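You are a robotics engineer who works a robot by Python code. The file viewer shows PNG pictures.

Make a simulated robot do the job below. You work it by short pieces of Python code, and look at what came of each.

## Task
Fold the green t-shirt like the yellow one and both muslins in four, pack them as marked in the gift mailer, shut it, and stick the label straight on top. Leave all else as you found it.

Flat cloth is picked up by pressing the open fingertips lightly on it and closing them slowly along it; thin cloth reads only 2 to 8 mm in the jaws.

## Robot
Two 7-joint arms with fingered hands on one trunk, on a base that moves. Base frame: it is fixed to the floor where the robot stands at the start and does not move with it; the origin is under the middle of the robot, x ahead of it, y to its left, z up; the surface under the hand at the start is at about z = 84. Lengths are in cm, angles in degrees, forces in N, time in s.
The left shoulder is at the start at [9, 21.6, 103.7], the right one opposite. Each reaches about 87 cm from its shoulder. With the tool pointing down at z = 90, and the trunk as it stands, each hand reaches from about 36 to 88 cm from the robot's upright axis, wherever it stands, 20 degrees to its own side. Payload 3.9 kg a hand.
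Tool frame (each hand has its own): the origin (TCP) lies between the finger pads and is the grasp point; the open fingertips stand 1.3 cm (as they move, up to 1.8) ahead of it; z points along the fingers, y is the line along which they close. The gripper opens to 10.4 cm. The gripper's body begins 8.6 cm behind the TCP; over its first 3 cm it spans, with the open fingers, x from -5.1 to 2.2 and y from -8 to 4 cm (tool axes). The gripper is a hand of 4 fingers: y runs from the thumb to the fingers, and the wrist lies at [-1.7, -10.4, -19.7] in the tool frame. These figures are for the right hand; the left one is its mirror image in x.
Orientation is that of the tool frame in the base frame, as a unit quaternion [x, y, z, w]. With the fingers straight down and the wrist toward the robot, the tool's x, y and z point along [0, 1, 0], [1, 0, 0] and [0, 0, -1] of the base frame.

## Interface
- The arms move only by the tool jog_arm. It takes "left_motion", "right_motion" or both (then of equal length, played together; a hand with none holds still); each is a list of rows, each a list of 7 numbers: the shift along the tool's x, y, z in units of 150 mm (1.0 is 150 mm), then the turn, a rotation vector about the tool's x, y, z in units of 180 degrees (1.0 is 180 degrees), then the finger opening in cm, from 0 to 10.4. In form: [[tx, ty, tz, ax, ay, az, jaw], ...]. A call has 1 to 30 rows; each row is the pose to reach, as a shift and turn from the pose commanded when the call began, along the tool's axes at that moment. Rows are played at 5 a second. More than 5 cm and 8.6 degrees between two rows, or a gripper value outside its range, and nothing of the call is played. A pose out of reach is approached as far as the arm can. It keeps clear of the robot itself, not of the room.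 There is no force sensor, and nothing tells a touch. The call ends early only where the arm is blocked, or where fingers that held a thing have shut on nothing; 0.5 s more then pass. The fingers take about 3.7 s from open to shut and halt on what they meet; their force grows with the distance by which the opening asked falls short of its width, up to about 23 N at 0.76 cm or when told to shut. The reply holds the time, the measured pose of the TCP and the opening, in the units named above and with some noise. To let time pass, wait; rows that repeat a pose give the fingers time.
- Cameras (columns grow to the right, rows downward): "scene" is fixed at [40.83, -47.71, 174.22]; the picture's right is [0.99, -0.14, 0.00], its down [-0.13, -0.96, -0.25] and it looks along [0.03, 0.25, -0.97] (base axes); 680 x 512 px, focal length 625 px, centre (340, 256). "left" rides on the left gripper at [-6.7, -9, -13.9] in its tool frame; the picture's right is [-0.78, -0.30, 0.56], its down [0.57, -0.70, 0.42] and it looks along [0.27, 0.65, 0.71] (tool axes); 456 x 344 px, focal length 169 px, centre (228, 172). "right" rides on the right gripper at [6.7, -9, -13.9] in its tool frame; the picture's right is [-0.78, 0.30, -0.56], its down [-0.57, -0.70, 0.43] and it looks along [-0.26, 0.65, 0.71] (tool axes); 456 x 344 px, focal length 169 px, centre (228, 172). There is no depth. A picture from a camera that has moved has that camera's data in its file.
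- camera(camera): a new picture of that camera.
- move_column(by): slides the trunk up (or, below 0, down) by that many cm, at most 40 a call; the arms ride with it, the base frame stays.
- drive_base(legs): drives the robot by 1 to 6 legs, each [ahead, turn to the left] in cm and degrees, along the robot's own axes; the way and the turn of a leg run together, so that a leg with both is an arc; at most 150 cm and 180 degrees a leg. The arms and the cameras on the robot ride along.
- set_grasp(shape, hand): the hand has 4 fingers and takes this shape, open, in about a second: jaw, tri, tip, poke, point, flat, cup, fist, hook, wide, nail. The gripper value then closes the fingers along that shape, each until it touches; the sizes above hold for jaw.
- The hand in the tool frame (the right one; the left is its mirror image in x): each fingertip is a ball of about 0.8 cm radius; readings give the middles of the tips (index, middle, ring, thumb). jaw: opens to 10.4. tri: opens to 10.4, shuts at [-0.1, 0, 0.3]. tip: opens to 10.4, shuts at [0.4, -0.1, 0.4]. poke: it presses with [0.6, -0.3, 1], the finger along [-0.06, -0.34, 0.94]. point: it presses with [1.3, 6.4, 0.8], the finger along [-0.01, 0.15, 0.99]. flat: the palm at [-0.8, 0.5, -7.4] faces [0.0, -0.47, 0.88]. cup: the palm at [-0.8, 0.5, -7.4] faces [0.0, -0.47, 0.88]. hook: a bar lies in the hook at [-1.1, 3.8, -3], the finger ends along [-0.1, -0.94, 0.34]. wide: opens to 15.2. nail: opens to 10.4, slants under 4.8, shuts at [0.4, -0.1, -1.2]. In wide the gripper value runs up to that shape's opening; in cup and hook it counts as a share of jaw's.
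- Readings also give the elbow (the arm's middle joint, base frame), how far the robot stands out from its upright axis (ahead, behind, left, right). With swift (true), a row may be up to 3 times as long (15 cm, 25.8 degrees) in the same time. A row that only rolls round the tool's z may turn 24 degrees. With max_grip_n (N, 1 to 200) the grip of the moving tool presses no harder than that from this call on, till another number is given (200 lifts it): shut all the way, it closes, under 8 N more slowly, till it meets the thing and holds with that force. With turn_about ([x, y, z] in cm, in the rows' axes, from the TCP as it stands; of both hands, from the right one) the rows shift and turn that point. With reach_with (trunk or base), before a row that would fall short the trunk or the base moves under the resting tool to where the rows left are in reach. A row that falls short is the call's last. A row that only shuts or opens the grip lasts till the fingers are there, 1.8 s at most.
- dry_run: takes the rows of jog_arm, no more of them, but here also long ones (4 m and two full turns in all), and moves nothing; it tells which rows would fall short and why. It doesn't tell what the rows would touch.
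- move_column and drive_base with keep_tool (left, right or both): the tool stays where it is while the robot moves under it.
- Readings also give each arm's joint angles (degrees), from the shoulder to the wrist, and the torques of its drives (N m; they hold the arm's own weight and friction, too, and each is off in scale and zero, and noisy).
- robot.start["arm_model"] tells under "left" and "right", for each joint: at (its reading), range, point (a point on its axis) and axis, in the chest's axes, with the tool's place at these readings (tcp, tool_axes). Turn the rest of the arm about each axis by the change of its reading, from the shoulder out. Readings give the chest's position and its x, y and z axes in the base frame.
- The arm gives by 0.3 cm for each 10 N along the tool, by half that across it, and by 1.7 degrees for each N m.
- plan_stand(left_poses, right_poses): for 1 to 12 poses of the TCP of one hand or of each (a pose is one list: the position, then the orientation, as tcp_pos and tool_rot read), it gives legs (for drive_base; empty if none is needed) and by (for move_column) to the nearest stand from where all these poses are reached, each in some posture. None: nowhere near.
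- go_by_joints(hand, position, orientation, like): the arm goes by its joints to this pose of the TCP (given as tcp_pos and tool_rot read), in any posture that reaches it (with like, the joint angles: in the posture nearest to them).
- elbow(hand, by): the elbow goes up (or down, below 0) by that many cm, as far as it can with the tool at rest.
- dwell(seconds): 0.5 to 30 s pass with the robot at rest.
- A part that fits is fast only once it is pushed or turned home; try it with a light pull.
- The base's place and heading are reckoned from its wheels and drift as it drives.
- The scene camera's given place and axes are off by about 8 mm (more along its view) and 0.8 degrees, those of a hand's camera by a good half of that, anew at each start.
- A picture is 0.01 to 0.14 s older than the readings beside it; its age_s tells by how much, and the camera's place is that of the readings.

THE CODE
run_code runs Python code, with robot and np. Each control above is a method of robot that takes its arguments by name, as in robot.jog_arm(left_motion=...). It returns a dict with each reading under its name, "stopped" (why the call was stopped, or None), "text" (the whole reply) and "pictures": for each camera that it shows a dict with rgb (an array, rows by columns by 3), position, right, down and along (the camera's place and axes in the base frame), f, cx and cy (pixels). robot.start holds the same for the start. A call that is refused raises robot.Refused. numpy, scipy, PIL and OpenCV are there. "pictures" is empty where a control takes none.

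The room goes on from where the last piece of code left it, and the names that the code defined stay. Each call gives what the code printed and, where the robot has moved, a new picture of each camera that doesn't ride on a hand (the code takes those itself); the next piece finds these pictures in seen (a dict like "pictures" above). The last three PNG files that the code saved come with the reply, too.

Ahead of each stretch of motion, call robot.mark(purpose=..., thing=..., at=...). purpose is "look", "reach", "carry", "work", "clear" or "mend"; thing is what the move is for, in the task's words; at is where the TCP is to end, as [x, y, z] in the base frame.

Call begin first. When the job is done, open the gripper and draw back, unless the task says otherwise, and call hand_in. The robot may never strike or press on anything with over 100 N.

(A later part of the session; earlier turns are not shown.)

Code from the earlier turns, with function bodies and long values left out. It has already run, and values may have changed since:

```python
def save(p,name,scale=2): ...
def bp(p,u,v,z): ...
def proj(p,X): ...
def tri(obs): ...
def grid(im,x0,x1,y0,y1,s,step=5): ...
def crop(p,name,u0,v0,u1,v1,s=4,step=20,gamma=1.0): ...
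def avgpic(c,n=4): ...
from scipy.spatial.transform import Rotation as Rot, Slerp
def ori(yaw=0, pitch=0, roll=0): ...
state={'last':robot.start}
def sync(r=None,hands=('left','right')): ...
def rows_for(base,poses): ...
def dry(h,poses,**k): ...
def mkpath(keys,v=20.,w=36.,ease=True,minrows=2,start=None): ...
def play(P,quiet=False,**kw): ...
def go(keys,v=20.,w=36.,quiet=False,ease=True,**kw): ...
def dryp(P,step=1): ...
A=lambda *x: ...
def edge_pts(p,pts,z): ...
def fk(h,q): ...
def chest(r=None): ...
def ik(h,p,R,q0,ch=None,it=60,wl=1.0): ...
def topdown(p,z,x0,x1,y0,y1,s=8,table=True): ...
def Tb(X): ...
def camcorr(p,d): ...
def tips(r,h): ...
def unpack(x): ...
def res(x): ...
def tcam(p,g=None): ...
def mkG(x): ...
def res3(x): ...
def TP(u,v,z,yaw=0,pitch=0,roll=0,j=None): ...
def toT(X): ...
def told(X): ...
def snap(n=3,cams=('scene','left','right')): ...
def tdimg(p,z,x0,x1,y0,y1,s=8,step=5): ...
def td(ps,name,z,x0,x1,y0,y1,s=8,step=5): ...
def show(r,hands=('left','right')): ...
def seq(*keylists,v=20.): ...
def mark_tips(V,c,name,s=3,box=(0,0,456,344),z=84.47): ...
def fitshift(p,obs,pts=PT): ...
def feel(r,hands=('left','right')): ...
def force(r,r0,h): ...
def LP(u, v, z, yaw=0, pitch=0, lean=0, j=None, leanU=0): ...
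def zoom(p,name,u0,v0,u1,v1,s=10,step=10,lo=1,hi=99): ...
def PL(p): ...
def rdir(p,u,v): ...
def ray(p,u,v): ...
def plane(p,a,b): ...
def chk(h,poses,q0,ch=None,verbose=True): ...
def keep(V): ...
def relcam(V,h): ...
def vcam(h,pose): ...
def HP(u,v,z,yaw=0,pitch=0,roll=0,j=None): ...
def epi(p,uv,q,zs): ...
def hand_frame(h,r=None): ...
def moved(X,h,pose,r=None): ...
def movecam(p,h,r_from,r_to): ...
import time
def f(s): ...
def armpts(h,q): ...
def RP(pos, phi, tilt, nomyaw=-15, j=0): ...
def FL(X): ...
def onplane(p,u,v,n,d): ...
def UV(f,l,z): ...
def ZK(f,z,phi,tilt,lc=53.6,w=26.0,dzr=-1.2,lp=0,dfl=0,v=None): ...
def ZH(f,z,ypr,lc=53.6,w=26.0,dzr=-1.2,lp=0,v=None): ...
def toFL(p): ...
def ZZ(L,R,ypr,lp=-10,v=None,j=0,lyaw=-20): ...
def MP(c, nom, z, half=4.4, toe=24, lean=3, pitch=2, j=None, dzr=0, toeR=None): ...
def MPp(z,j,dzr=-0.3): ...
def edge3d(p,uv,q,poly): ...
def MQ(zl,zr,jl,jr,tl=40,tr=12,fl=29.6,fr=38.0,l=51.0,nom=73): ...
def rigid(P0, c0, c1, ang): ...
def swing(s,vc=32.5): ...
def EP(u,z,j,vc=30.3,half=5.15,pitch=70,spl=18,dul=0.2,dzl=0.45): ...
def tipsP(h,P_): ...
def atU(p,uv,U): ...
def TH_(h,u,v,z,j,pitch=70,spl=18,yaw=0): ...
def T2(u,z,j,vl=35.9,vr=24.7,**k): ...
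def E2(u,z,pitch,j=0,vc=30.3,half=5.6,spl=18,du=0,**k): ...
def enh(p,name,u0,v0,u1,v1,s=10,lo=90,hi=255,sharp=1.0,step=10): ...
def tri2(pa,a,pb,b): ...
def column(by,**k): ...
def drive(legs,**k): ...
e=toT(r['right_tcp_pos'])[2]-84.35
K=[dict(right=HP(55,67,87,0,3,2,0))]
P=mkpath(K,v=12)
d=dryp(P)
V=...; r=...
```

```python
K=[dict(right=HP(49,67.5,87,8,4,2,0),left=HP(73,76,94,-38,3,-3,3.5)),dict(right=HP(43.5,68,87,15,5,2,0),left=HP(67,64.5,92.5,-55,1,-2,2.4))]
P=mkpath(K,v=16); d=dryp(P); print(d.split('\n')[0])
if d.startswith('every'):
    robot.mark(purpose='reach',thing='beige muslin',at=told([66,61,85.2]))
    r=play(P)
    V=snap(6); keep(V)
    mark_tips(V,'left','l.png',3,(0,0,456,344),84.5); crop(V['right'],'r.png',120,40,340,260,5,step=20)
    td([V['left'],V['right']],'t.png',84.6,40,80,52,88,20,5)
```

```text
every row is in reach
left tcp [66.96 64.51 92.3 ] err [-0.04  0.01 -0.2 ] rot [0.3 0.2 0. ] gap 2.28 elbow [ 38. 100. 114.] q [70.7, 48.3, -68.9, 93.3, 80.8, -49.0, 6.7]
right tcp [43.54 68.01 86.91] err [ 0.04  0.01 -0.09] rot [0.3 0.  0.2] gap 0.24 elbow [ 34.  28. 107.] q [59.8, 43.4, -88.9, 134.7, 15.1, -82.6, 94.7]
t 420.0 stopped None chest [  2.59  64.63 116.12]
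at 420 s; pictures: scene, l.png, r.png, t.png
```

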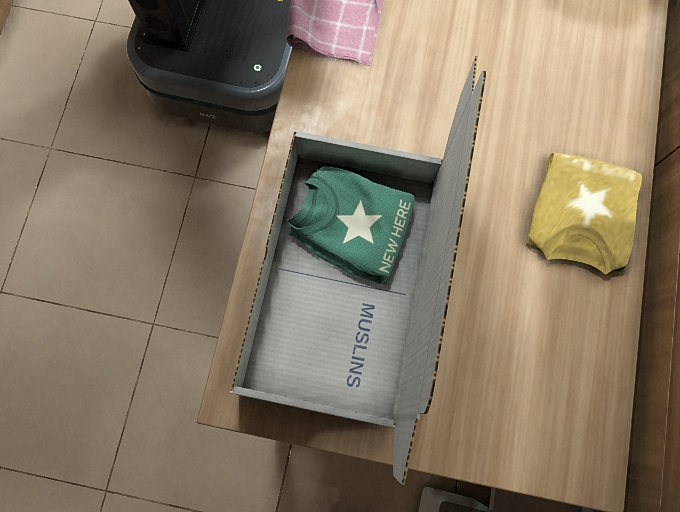

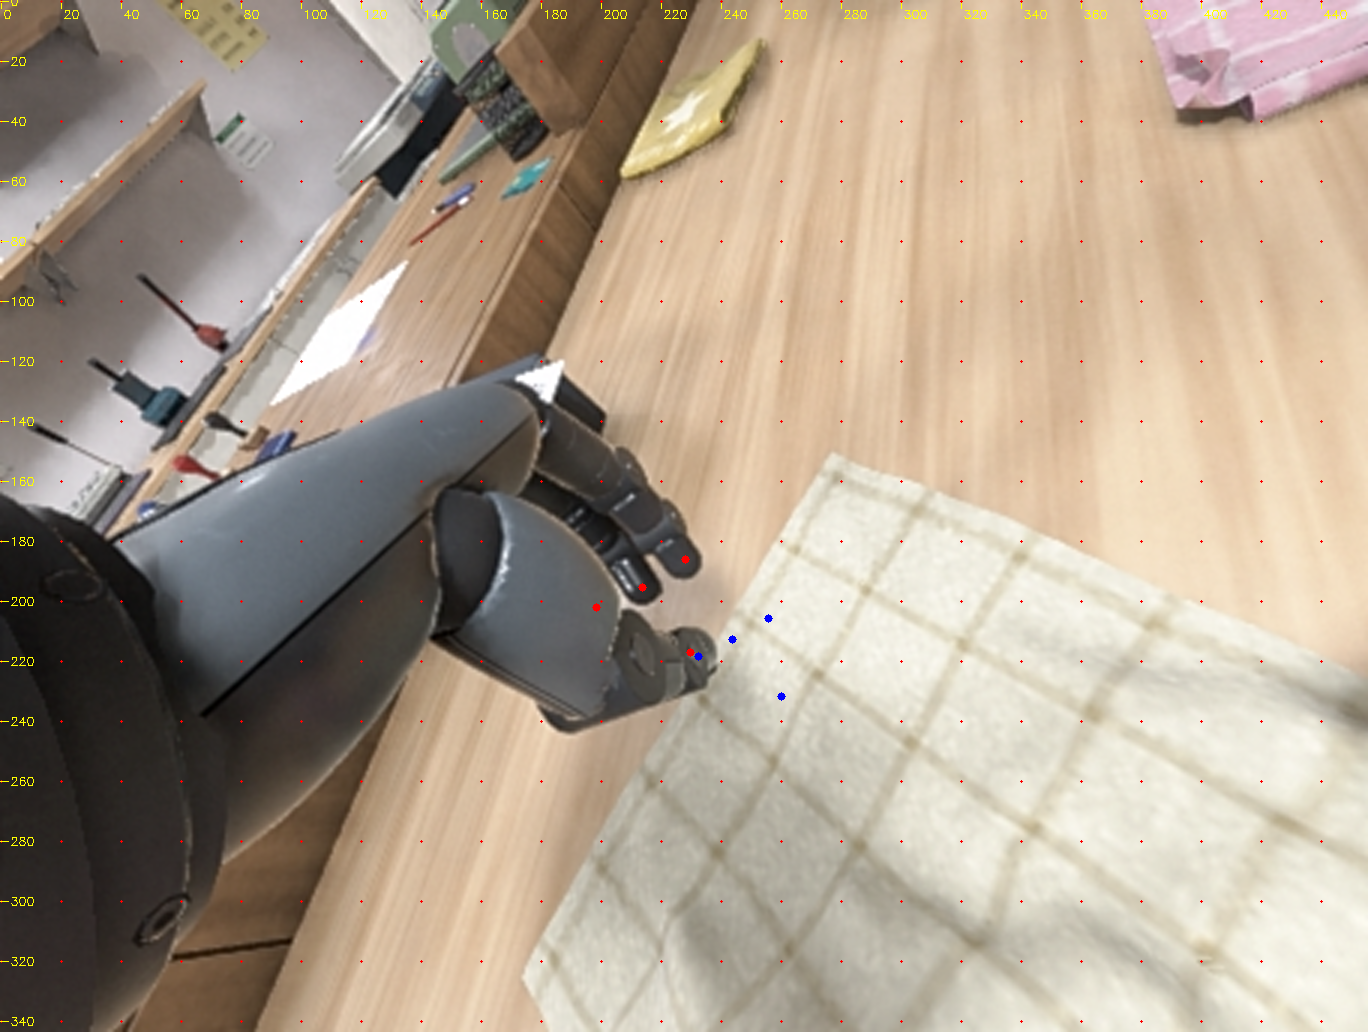

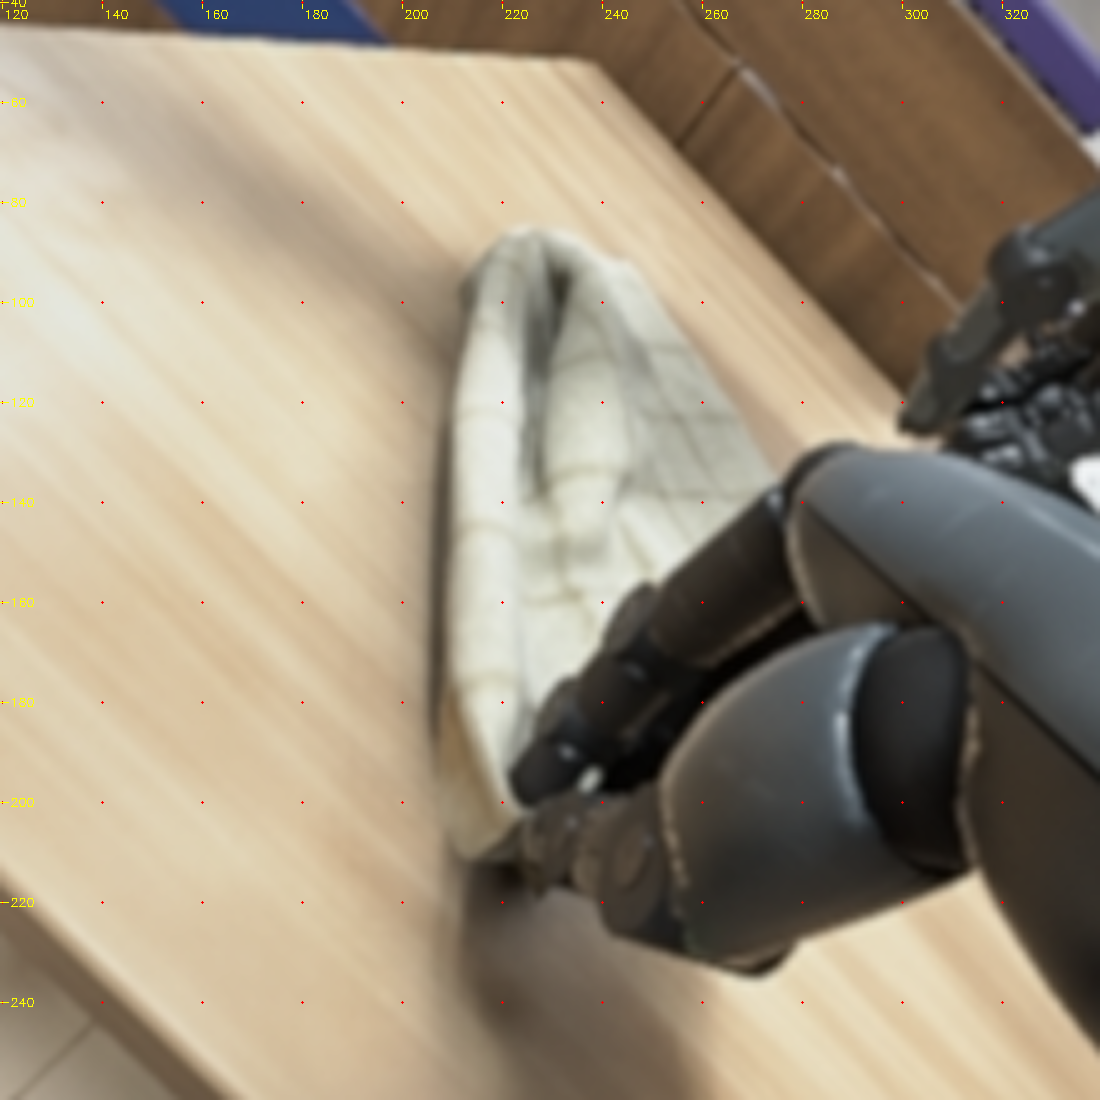

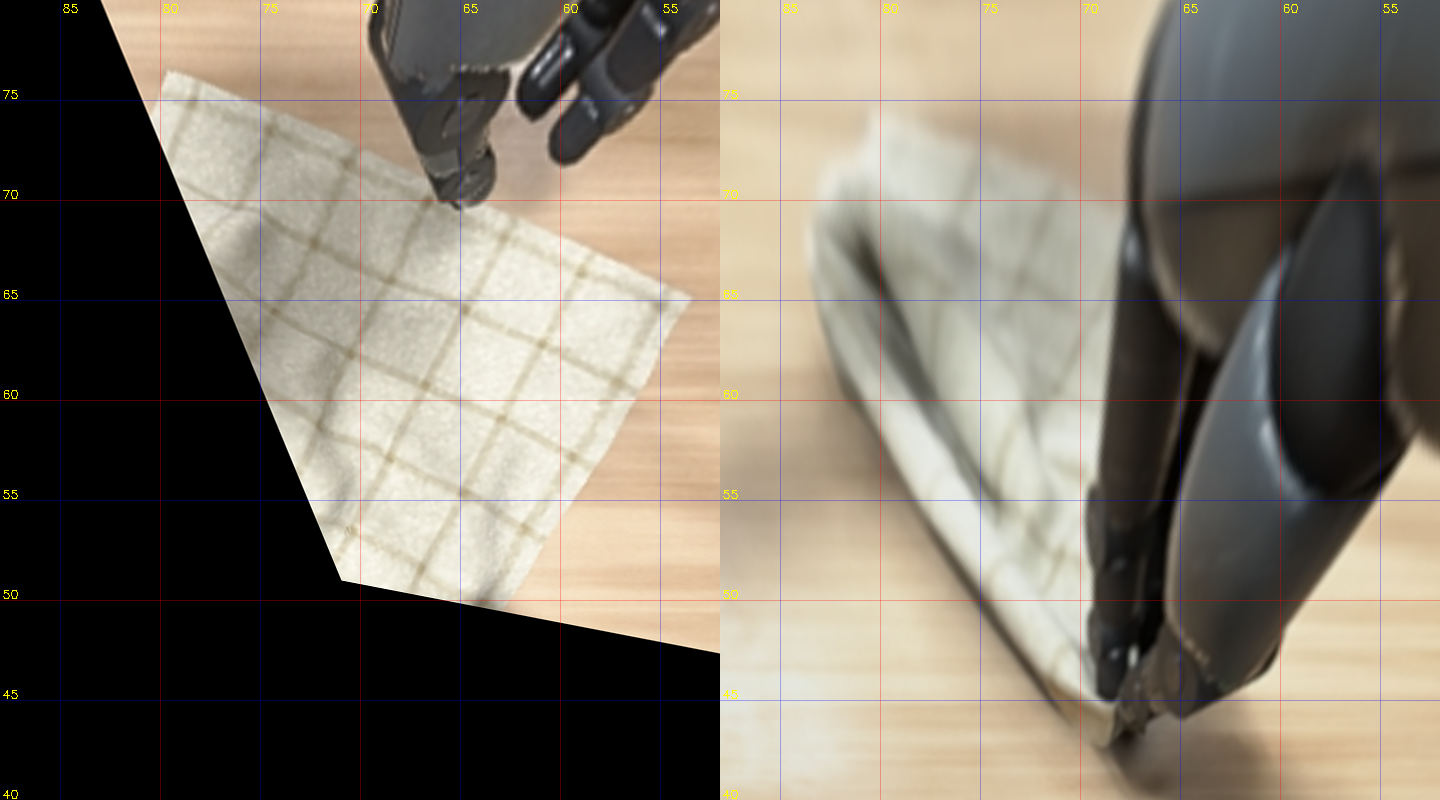

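```python
r=state['last']; c,Rc=chest()
def CH(dU=0,dz=0,turn=0):
    return (c+dU*Rc[:,0]+A(0,0,dz),Rot.from_euler('z',turn,degrees=True).as_matrix()@Rc)
for dU,dz,UA,V0 in [(0,12,45,66),(-7,12,41.5,62)]:
    print('--- stand',dU,dz,UA,V0)
    ch=CH(dU,dz)
    qr=chk('right',[HP(43.5,68,99,15,5,2),HP(UA,V0,112.5,20,5,2),HP(UA,V0+15,98,20,3,2),HP(UA,V0+1.5,86,14,1,2)],r['right_joint angles'],ch)
    ql=chk('left',[HP(63,56,97,-45,1,-2),HP(UA+22,V0,112.5,-25,5,-2),HP(UA+22,V0+15,98,-20,3,-2),HP(UA+22,V0+1.5,86,-15,1,-2)],r['left_joint angles'],ch)
    vc=V0+7
    ks=[E2(33,90,30,vc=vc),E2(28.5,85,70,vc=vc),E2(36,83,70,vc=vc),E2(27.5,88,66,vc=vc),E2(27.5,97,66,vc=vc),E2(33,97.8,54,vc=vc),E2(39,94.5,36,vc=vc),E2(44.4,86.6,10,vc=vc)]
    chk('right',[k['right'] for k in ks],qr,ch); chk('left',[k['left'] for k in ks],ql,ch)
```

```text
--- stand 0 12 45 66
right [43. 68. 99.] e 0.00 [ 60.  44. -89. 135.  15. -83.  95.] elbow [ 34.  28. 119.]
right [ 45.  66. 112.] e 0.02 [ 55.  44. -58. 143.  35. -94.  74.] elbow [ 33.  27. 119.]
right [45. 81. 98.] e 0.02 [ 61.  18. -83. 112.  20. -84.  87.] elbow [ 36.  40. 115.]
right [45. 67. 86.] e 0.02 [ 45.  37. -90. 116.   4. -71.  91.] elbow [ 30.  29. 112.]
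left [63. 56. 97.] e 0.00 [ 67.  37. -77.  94.  53. -46.  39.] elbow [ 39.  95. 121.]
left [ 67.  66. 112.] e 0.01 [ 73.  55. -67. 107.  57. -60.  52.] elbow [ 37. 102. 128.]
left [67. 81. 98.] e 0.02 [ 54.  67. -70. 106.  48. -42.  49.] elbow [ 30. 109. 124.]
left [67. 67. 86.] e 0.00 [ 51.  38. -76.  85.  27. -47.  66.] elbow [ 35.  98. 115.]
right [32. 68. 90.] e 0.00 [  19.   39. -101.  118.  -59.  -80.  117.] elbow [ 18.  26. 105.]
right [28. 68. 85.] e 0.00 [   8.   24. -100.   75. -104.  -95.  137.] elbow [ 12.  33. 101.]
right [35. 68. 83.] e 0.01 [  16.   22. -100.   68.  -97.  -93.  143.] elbow [ 16.  34. 101.]
right [27. 68. 88.] e 0.00 [   9.   29. -102.   87. -102.  -93.  131.] elbow [ 13.  31. 102.]
right [27. 68. 97.] e 0.00 [  11.   35. -103.  107. -101.  -91.  118.] elbow [ 14.  28. 103.]
right [32. 68. 97.] e 0.00 [  18.   38. -101.  116.  -83.  -86.  115.] elbow [ 17.  27. 105.]
right [38. 68. 94.] e 0.00 [ 25.  40. -96. 121. -57. -79. 115.] elbow [ 21.  26. 107.]
right [44. 68. 86.] e 0.00 [ 33.  40. -90. 115. -19. -66. 113.] elbow [ 25.  27. 109.]
left [33. 78. 90.] e 0.00 [-22.  73. -60. 129. -82. -51. 137.] elbow [  5. 114. 118.]
left [28. 78. 85.] e 0.00 [ -15.   50.  -70.   88. -124.  -88.  157.] elbow [  5. 107. 108.]
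left [36. 78. 83.] e 0.01 [  -6.   47.  -70.   81. -118.  -84.  161.] elbow [  9. 106. 106.]
left [27. 78. 88.] e 0.00 [ -20.   56.  -68.   99. -123.  -83.  154.] elbow [  3. 109. 111.]
left [27. 78. 97.] e 0.00 [ -28.   68.  -62.  119. -122.  -78.  148.] elbow [  2. 112. 116.]
left [33. 78. 98.] e 0.00 [ -29.   72.  -54.  129. -106.  -63.  145.] elbow [  3. 113. 119.]
left [39. 78. 95.] e 0.00 [-26.  69. -46. 131. -79. -44. 132.] elbow [  4. 113. 117.]
left [44. 78. 87.] e 0.00 [ -1.  68. -58. 126. -26. -41. 106.] elbow [ 12. 112. 115.]
--- stand -7 12 41.5 62
right [43. 68. 99.] e 0.01 [ 63.  44. -85. 125.  21. -73.  90.] elbow [ 27.  28. 121.]
right [ 41.  62. 112.] e 0.02 [ 66.  63. -65. 143.  45. -76.  76.] elbow [ 24.  21. 127.]
right [41. 77. 98.] e 0.01 [ 69.  28. -88. 115.  25. -75.  90.] elbow [ 30.  36. 120.]
right [41. 63. 86.] e 0.01 [ 53.  45. -96. 116.   8. -62.  94.] elbow [ 24.  26. 116.]
left [63. 56. 97.] e 0.01 [ 71.  28. -76.  74.  66. -43.  23.] elbow [ 33.  91. 122.]
left [ 63.  62. 112.] e 0.00 [ 77.  45. -69.  94.  57. -59.  51.] elbow [ 32.  97. 128.]
left [63. 77. 98.] e 0.01 [ 60.  58. -73.  97.  49. -43.  49.] elbow [ 27. 105. 123.]
left [64. 63. 86.] e 0.00 [ 57.  28. -78.  71.  32. -45.  64.] elbow [ 30.  92. 115.]
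right [32. 64. 90.] e 0.00 [ 26.  48. -97. 120. -53. -72. 123.] elbow [ 13.  23. 109.]
right [28. 64. 85.] e 0.00 [  14.   32.  -96.   78. -101.  -91.  143.] elbow [  8.  30. 103.]
right [35. 64. 83.] e 0.01 [ 21.  27. -96.  68. -95. -88. 150.] elbow [ 12.  32. 103.]
right [27. 64. 88.] e 0.00 [ 14.  37. -98.  90. -98. -88. 137.] elbow [  8.  27. 104.]
right [27. 64. 97.] e 0.00 [ 17.  44. -97. 110. -96. -86. 125.] elbow [  9.  24. 106.]
right [32. 64. 97.] e 0.00 [ 23.  48. -95. 118. -77. -79. 122.] elbow [ 12.  23. 109.]
right [38. 64. 94.] e 0.00 [ 30.  49. -91. 120. -51. -69. 120.] elbow [ 15.  23. 111.]
right [44. 64. 86.] e 0.00 [ 41.  46. -89. 111. -13. -55. 115.] elbow [ 20.  25. 113.]
left [33. 74. 90.] e 0.00 [ -5.  64. -67. 125. -66. -52. 125.] elbow [  3. 112. 113.]
left [28. 74. 85.] e 0.01 [  -4.   45.  -74.   86. -116.  -83.  153.] elbow [  3. 106. 106.]
left [36. 74. 83.] e 0.01 [   4.   41.  -74.   77. -111.  -80.  158.] elbow [  7. 104. 105.]
left [27. 74. 88.] e 0.00 [  -9.   51.  -71.   97. -115.  -77.  149.] elbow [  1. 108. 108.]
left [27. 74. 97.] e 0.00 [ -15.   60.  -65.  117. -113.  -71.  141.] elbow [ -1. 111. 112.]
left [33. 74. 98.] e 0.00 [-16.  61. -56. 125. -96. -56. 134.] elbow [ -1. 111. 112.]
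left [39. 74. 95.] e 0.00 [-10.  57. -52. 125. -63. -44. 116.] elbow [  2. 110. 111.]
left [44. 74. 87.] e 0.00 [ 12.  57. -61. 118. -14. -45.  97.] elbow [ 11. 109. 111.]
at 420 s; pictures: none, as the robot has not moved
```

```python
robot.mark(purpose='reach',thing='beige muslin',at=told([63.65,56.25,85]))
r=go([dict(left=HP(63.9,56.8,87.8,-46,1,-2,2.3)),dict(left=HP(63.65,56.25,84.95,-45,1,-2,2.3),v=5)],v=14,quiet=True); feel(r,['left'])
V=snap(3); keep(V)
mark_tips(V,'left','l.png',8,(170,140,310,270),84.4); crop(V['right'],'r.png',220,100,456,300,4,step=20)
```

```text
left z 85.41 err 0.46 rot [0.4 0.2 0.1] gap 2.36 [[-0.9, 2.0, 0.45], [1.18, 1.91, 0.38], [3.1, 2.0, 0.01], [0.16, -2.0, 0.28]] [11.92, 2.17, 3.83, 1.94, -0.2, -0.04, -0.11]
at 422 s; pictures: scene, l.png, r.png
```

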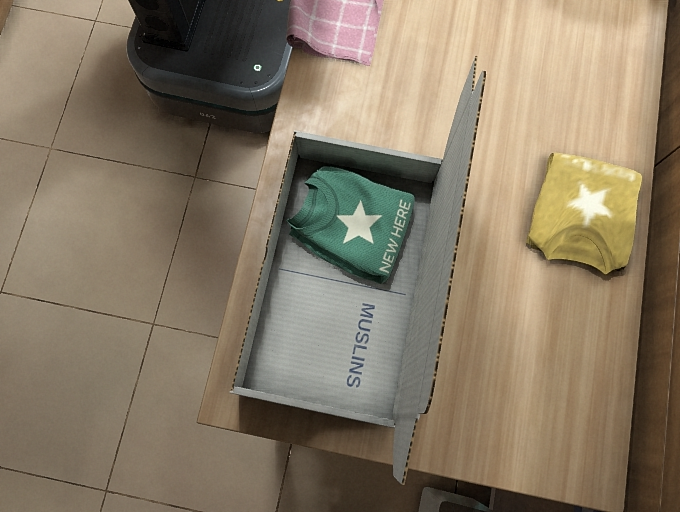

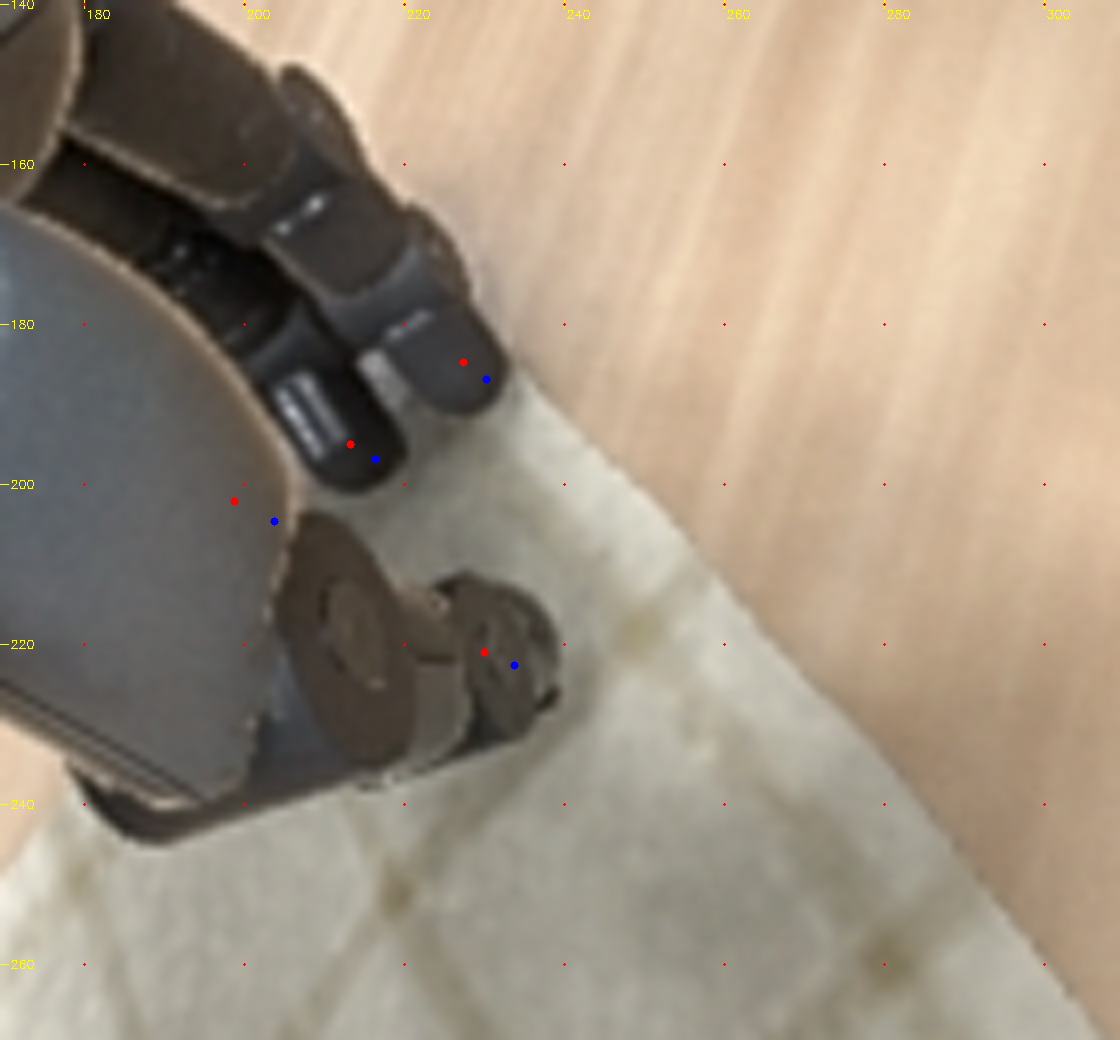

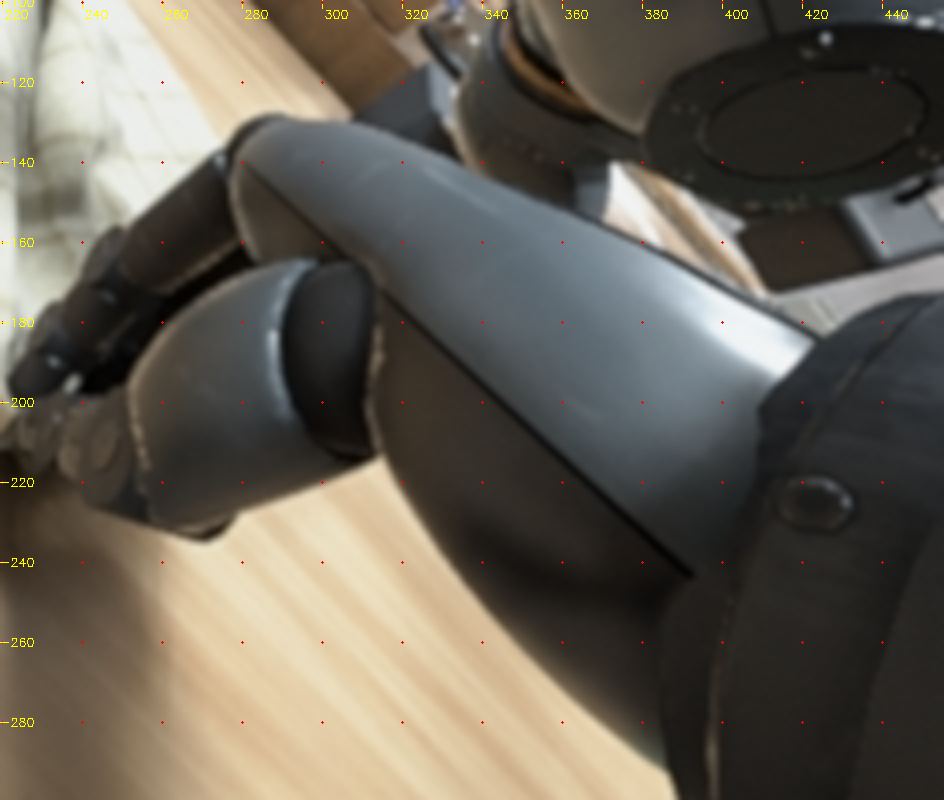

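```python
show(state['last'])
r=go([dict(left=HP(63.1,56.8,85.0,-45,1,-2,0),t=1.6)],v=5,quiet=True,ease=False); feel(r,['left'])
r=go([dict(left=HP(63.3,57.6,87.6,-43,1,-2,0))],v=6,quiet=True); feel(r)
V=snap(3); keep(V)
mark_tips(V,'left','l.png',4,(130,100,456,344),84.4); crop(V['right'],'r.png',150,60,400,260,4,step=20)
```

```text
left tcp [63.62 56.26 85.41] err [-0.03  0.01  0.46] rot [0.4 0.2 0.1] gap 2.36 elbow [ 39.  95. 109.] q [67.0, 36.2, -76.4, 92.4, 54.6, -46.7, 36.3]
right tcp [43.46 68.03 86.93] err [-0.04  0.03 -0.07] rot [ 0.1 -0.1  0.1] gap 0.24 elbow [ 34.  28. 107.] q [59.8, 43.4, -88.9, 134.7, 15.1, -82.5, 94.6]
t 422.3 stopped None chest [  2.45  64.64 116.12]
left z 85.27 err 0.27 rot [-0.1  0.1  0.1] gap 0.42 [[-0.8, 0.84, 0.4], [1.16, 0.77, 0.2], [3.09, 0.49, -0.01], [0.02, 0.15, -0.17]] [12.02, 2.99, 4.56, 2.5, -0.28, -0.47, 0.01]
left z 87.49 err -0.11 rot [0.1 0.1 0.2] gap 0.26 [[-0.8, 0.84, 0.4], [1.04, 0.51, 0.14], [3.02, 0.41, -0.01], [0.0, 0.37, -0.22]] [15.73, 3.23, 7.22, 3.1, -0.98, 0.73, -0.01]
right z 86.93 err -0.07 rot [0.3 0.  0.2] gap 0.24 [[0.64, 0.79, 0.27], [-1.12, 0.96, 0.37], [-3.01, 0.41, 0.0], [-0.12, -0.24, 0.04]] [11.3, 1.18, 7.62, 4.48, -1.42, -0.15, -0.09]
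at 429 s; pictures: scene, l.png, r.png
```

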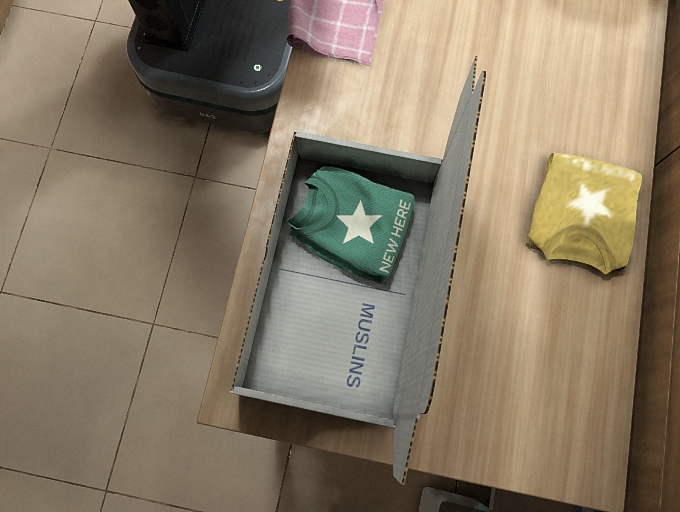

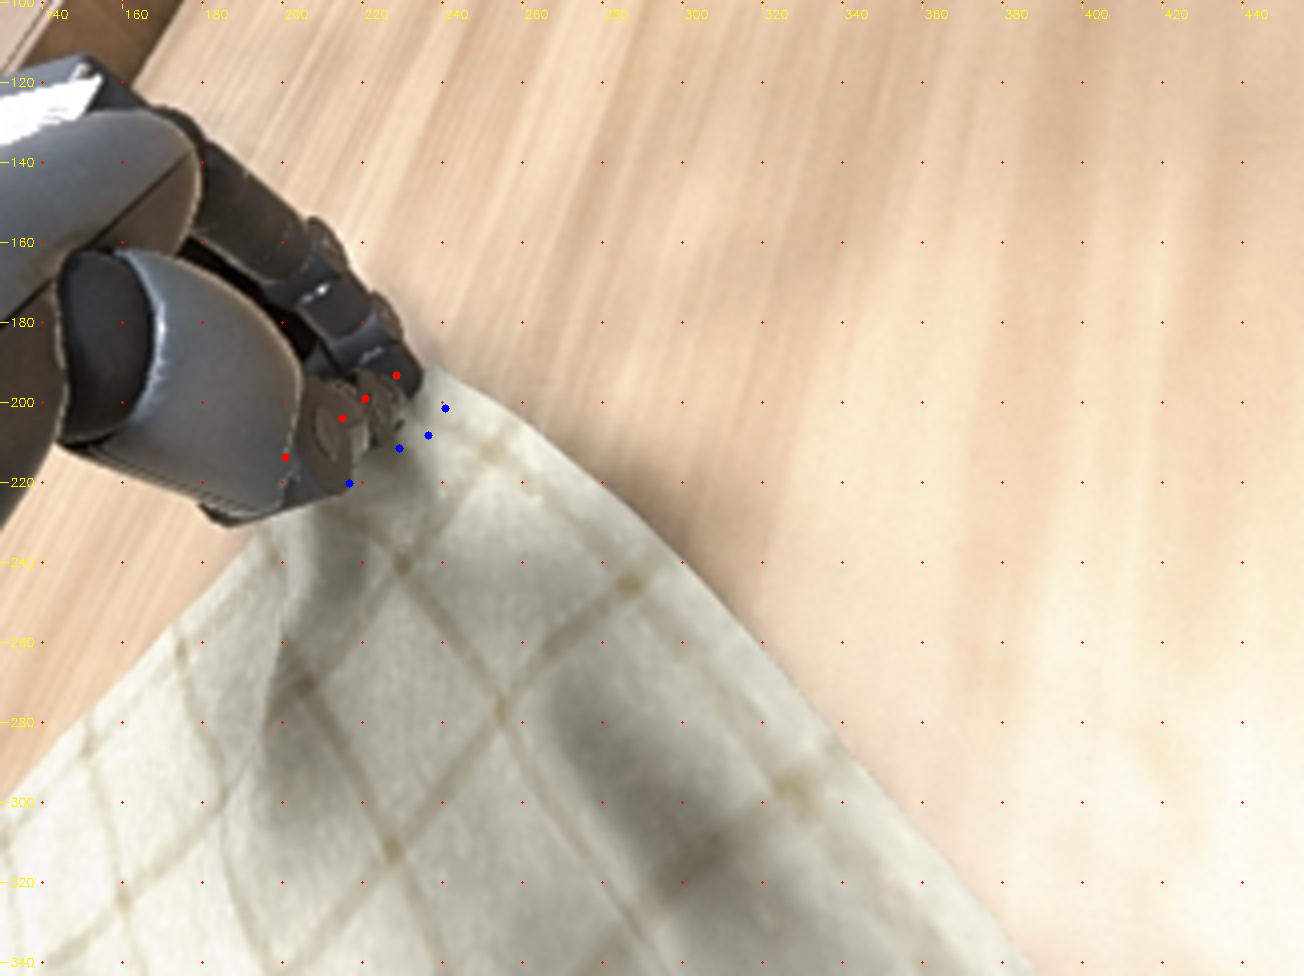

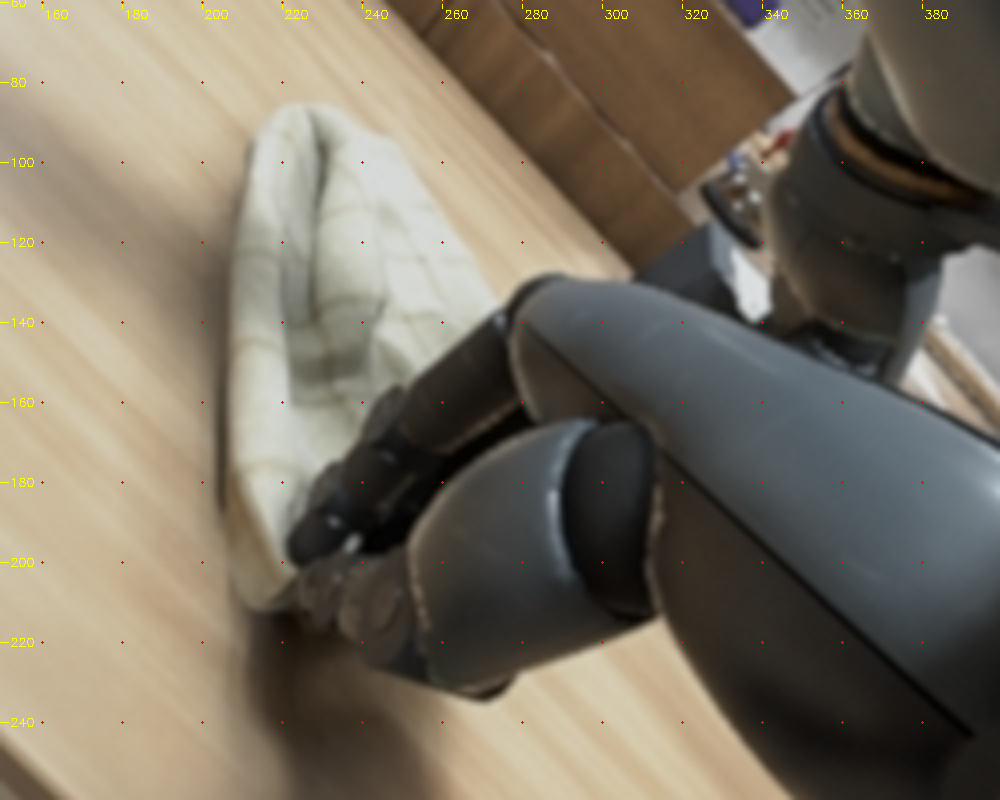

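```python
robot.mark(purpose='work',thing='beige muslin',at=told([45.5,69,113]))
r=column(17); feel(r)
def ZB(v,z,ua=45.5,span=22.8,dv=0,yr=18,yl=-22,pr=3,pl=3,j=0,dzl=0,**k):
    d=dict(right=HP(ua,v+0.45,z-0.45,yr,pr,2,j),left=HP(ua+span,v-0.5+dv,z+0.1+dzl,yl,pl,-2,j)); d.update(k); return d
ks=[ZB(68.5,113.5,yr=20,yl=-25,pr=4)]
P=mkpath(ks,v=12); d=dryp(P); print(d.split('\n')[0])
if d.startswith('every'):
    r=play(P); time.sleep(2.0)
    V=snap(3); keep(V)
    crop(V['left'],'l.png',0,0,456,344,3,step=40); crop(V['right'],'r.png',0,0,456,344,3,step=40)
```

```text
left z 104.33 err 0.00 rot [0. 0. 0.] gap 0.26 [[-0.8, 0.84, 0.4], [1.08, 0.49, 0.04], [3.02, 0.41, -0.01], [0.0, 0.37, -0.22]] [16.13, 3.04, 7.21, 3.59, -1.04, 0.63, 0.02]
right z 103.83 err 0.00 rot [0. 0. 0.] gap 0.24 [[0.64, 0.79, 0.27], [-1.12, 0.96, 0.37], [-3.01, 0.41, 0.0], [-0.12, -0.24, 0.04]] [11.91, 1.68, 7.88, 4.78, -1.33, -0.2, -0.15]
every row is in reach
left tcp [ 68.2   68.04 113.73] err [-0.1   0.04  0.13] rot [ 0.1  0.3 -0.3] gap 0.26 elbow [ 36. 102. 132.] q [69.1, 54.0, -67.2, 103.4, 56.3, -57.5, 49.0]
right tcp [ 45.39  69.   113.11] err [-0.11  0.05  0.06] rot [-0.3  0.   0. ] gap 0.24 elbow [ 35.  28. 129.] q [68.8, 46.5, -76.4, 138.4, 34.0, -82.9, 86.6]
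t 433.8 stopped None chest [  2.57  64.63 133.12]
at 437 s; pictures: scene, l.png, r.png
```

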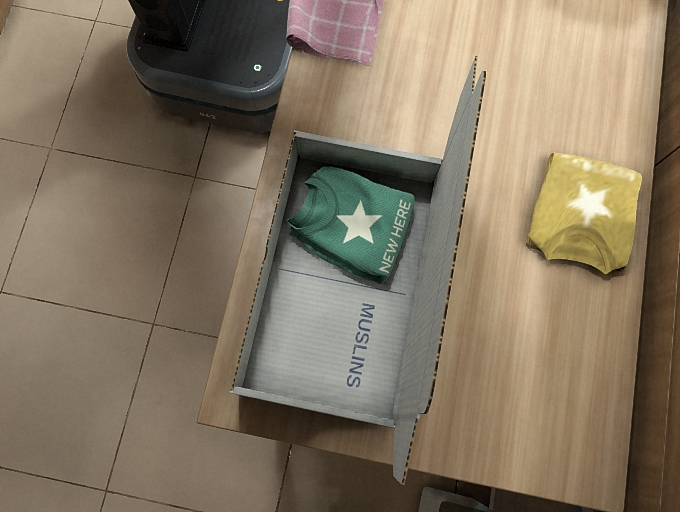

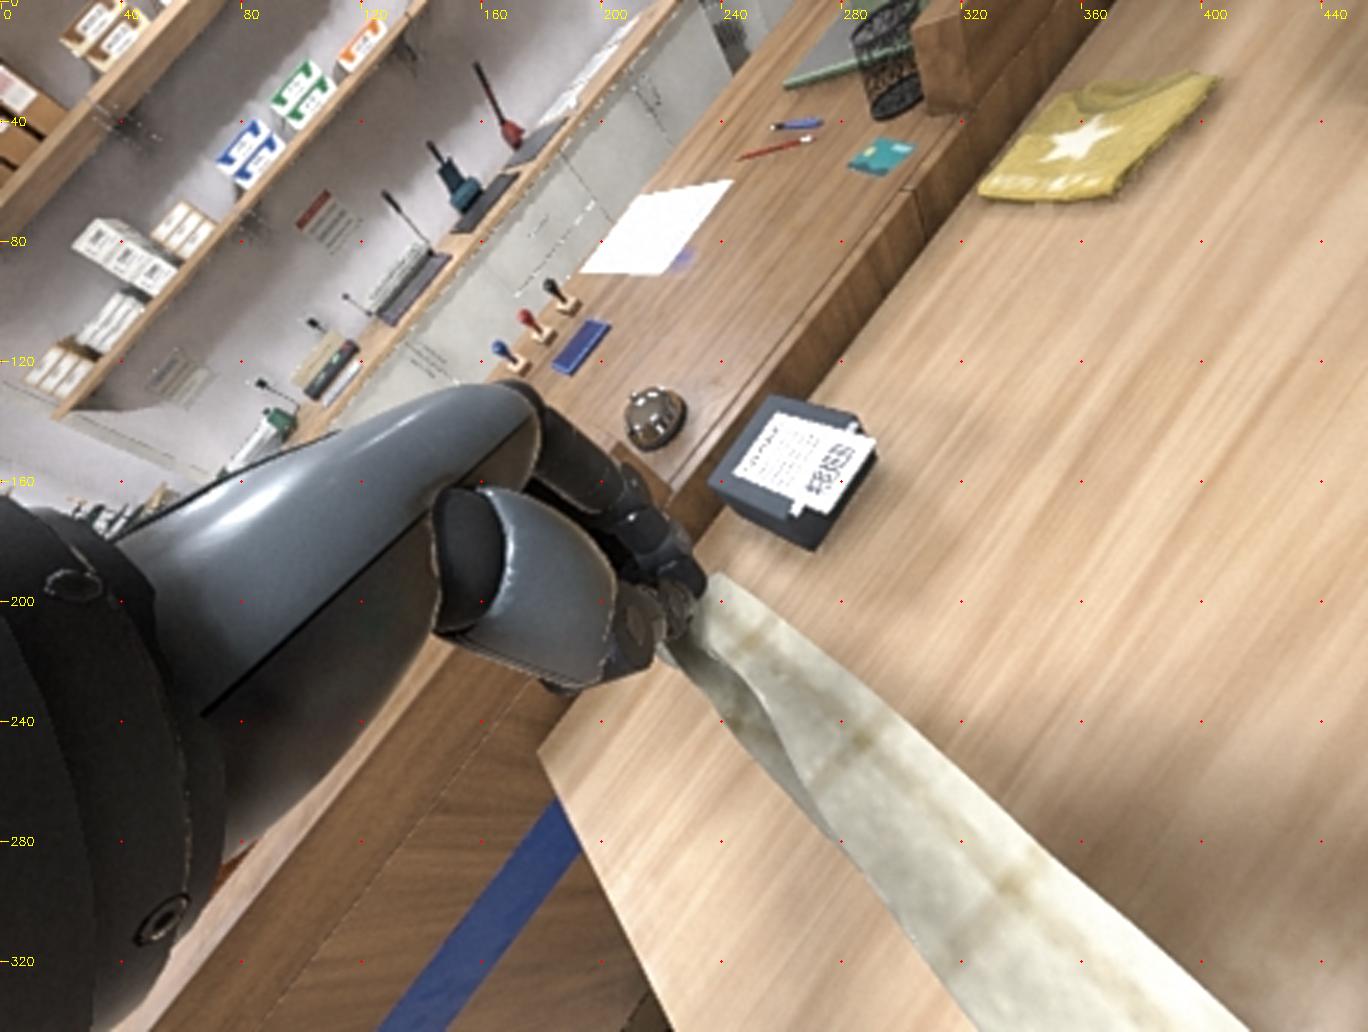

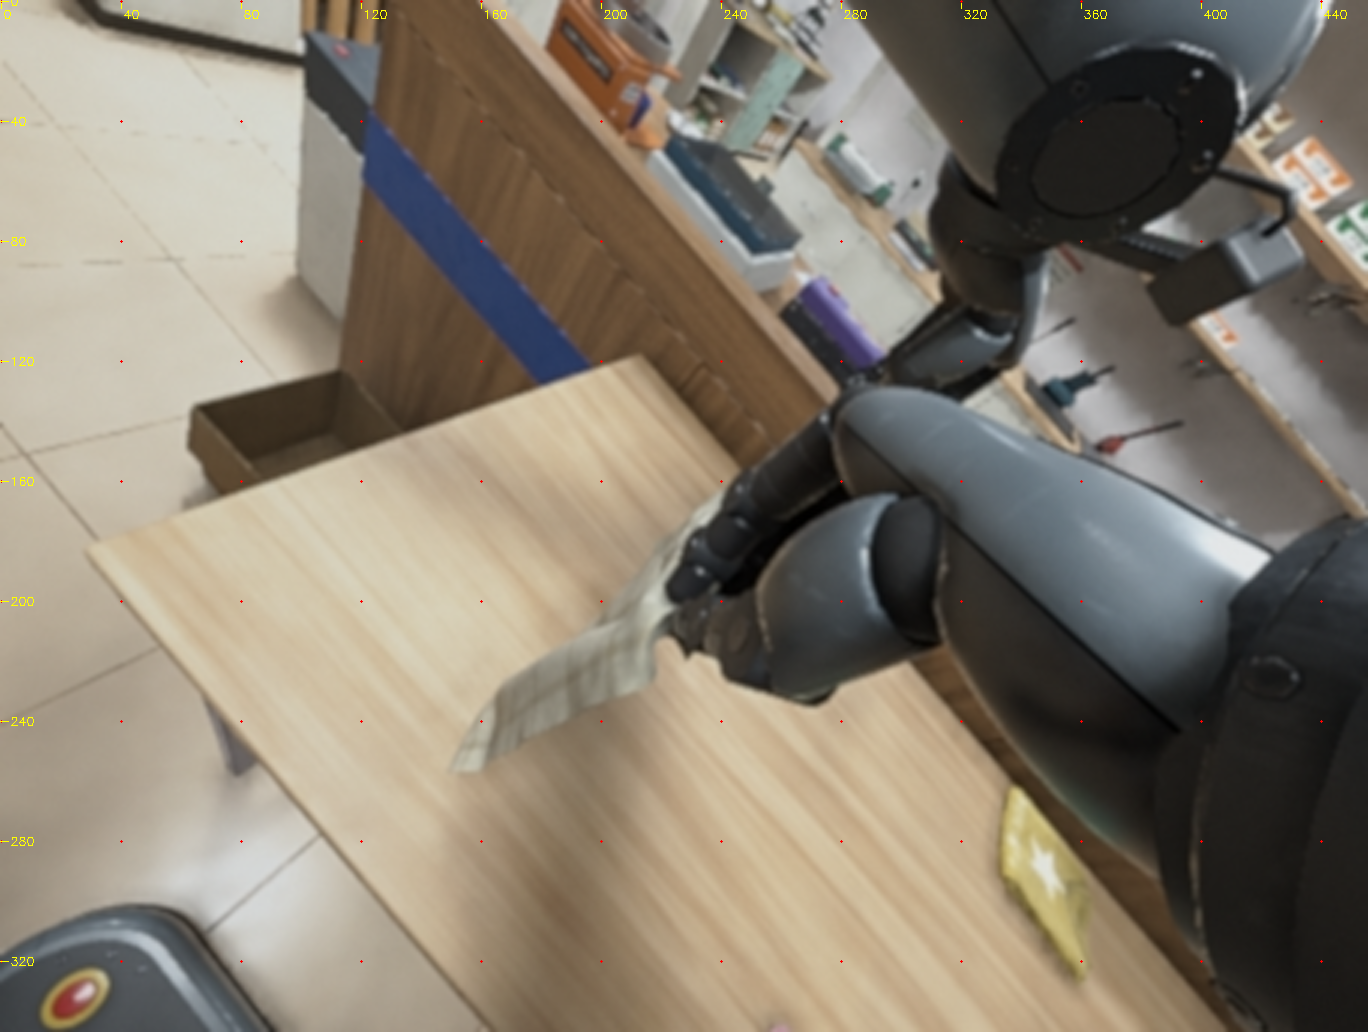

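```python
V=snap(8,('left','right')); keep(V)
enh(V['right'],'r.png',140,150,260,275,9,lo=40,hi=230,sharp=1.5); enh(V['left'],'l.png',200,180,430,344,5,lo=60,hi=255,sharp=0.5,step=20)
p=V['right']; print(p['position'],V['left']['position'])
for uv in [(218,226),(190,240),(160,256),(150,256),(165,228),(200,208)]:
    print(uv,[atU(p,uv,u).round(1).tolist() for u in (43,45.5,48)])
p=V['left']
for uv in [(241,191),(300,237),(410,340),(220,216),(270,275),(324,340)]:
    print(uv,bp(p,*uv,113).round(1),bp(p,*uv,105).round(1),bp(p,*uv,87).round(1))
```

```text
[ 33.36  71.75 126.52] [ 56.58  66.25 127.19]
(218, 226) [[43.0, 68.5, 112.0], [45.5, 67.6, 108.2], [48.0, 66.8, 104.4]]
(190, 240) [[43.0, 68.6, 105.2], [45.5, 67.8, 99.7], [48.0, 67.0, 94.1]]
(160, 256) [[43.0, 68.7, 91.9], [45.5, 67.9, 82.9], [48.0, 67.1, 74.0]]
(150, 256) [[43.0, 69.7, 87.2], [45.5, 69.1, 76.9], [48.0, 68.6, 66.7]]
(165, 228) [[43.0, 71.8, 101.7], [45.5, 71.9, 95.3], [48.0, 71.9, 88.8]]
(200, 208) [[43.0, 71.0, 111.6], [45.5, 70.8, 107.8], [48.0, 70.6, 103.9]]
(241, 191) [ 68.  66. 113.] [ 74.4  65.8 105. ] [88.9 65.5 87. ]
(300, 237) [ 60.8  66.1 113. ] [ 63.1  66.  105. ] [68.4 65.8 87. ]
(410, 340) [ 54.3  66.9 113. ] [ 53.   67.2 105. ] [50.1 68.  87. ]
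(220, 216) [ 68.2  69.4 113. ] [ 74.8  71.2 105. ] [89.6 75.3 87. ]
(270, 275) [ 60.9  69.7 113. ] [ 63.4  71.7 105. ] [68.9 76.1 87. ]
(324, 340) [ 56.7  70.  113. ] [ 56.7  72.1 105. ] [56.8 76.8 87. ]
at 437 s; pictures: r.png, l.png
```

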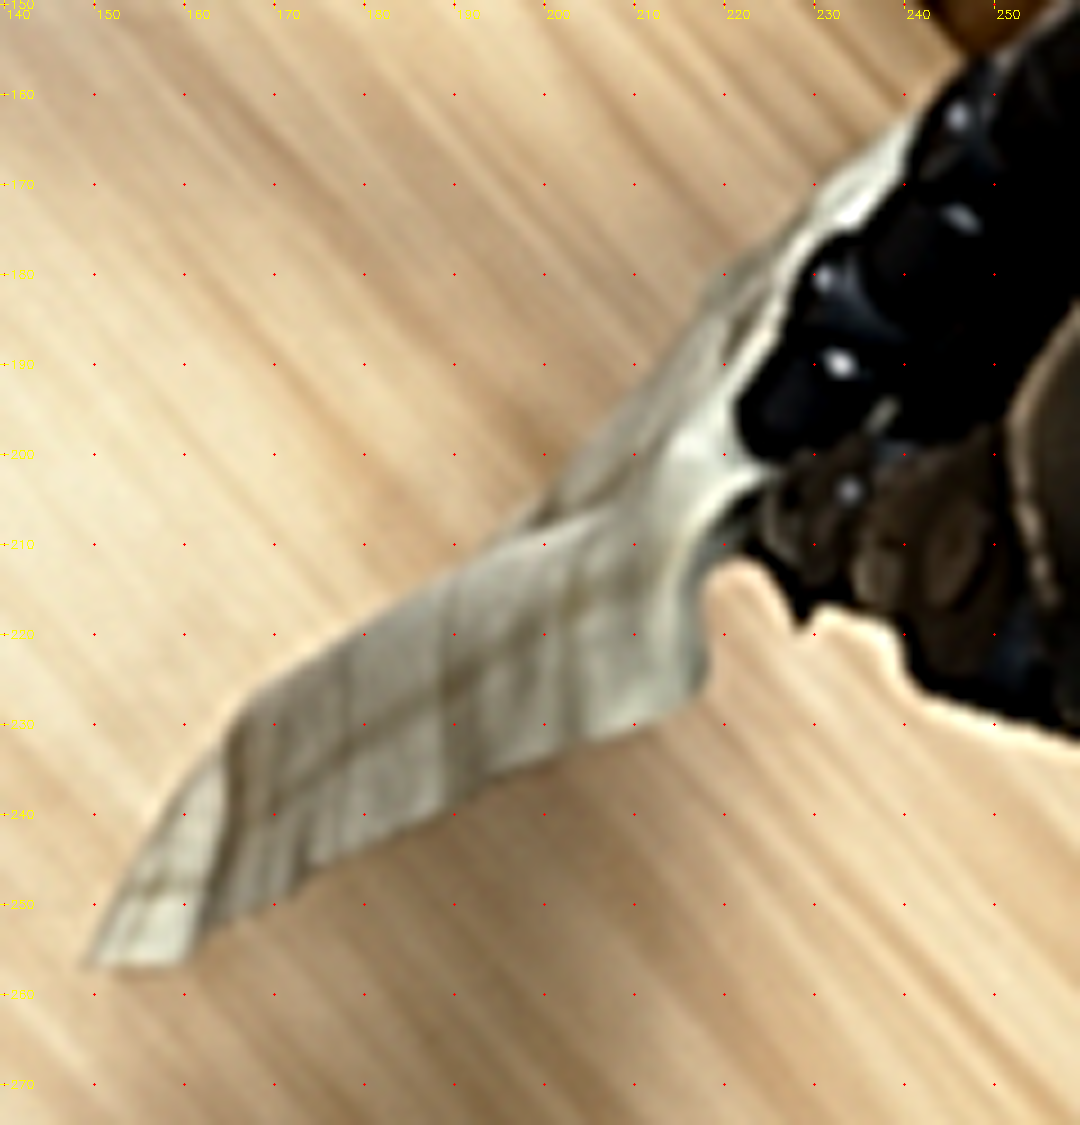

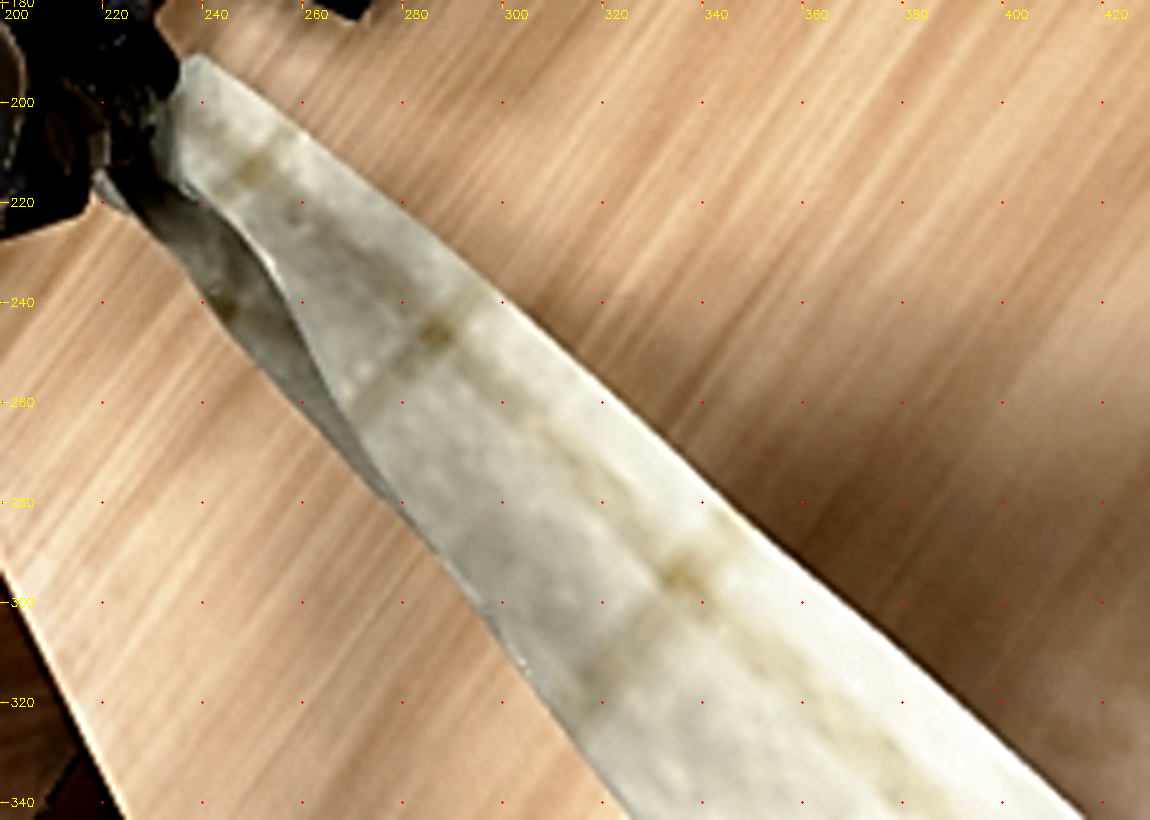

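```python
ks=[ZB(66,114.3,ua=42.5,span=23.0,yr=70,yl=-70,pr=4,pl=4)]
k2=[ZB(81,98,ua=42.5,span=23,yr=70,yl=-70),ZB(67.5,86,ua=42.5,span=23,yr=50,yl=-50,pr=1,pl=2)]
P=seq(ks,k2,v=12); print(dryp(P).split('\n')[0])
P=mkpath(ks,v=12); d=dryp(P); print(d.split('\n')[0])
if d.startswith('every'):
    r=play(P); time.sleep(2.0)
    V=snap(4); keep(V)
    crop(V['left'],'l.png',0,0,456,344,3,step=40); crop(V['right'],'r.png',0,0,456,344,3,step=40)
```

```text
every row is in reach
every row is in reach
left tcp [ 65.4   65.45 114.56] err [-0.1  -0.05  0.16] rot [-0.2  0.   0. ] gap 0.24 elbow [ 37. 101. 132.] q [70.5, 51.4, -60.0, 93.4, 97.3, -55.7, -16.3]
right tcp [ 42.42  66.51 113.97] err [-0.08  0.06  0.12] rot [-0.2 -0.1 -0.2] gap 0.17 elbow [ 30.  21. 135.] q [70.8, 65.9, -71.6, 141.1, 70.7, -45.5, 24.4]
t 439.0 stopped None chest [  2.57  64.6  133.2 ]
at 439 s; pictures: scene, l.png, r.png
```

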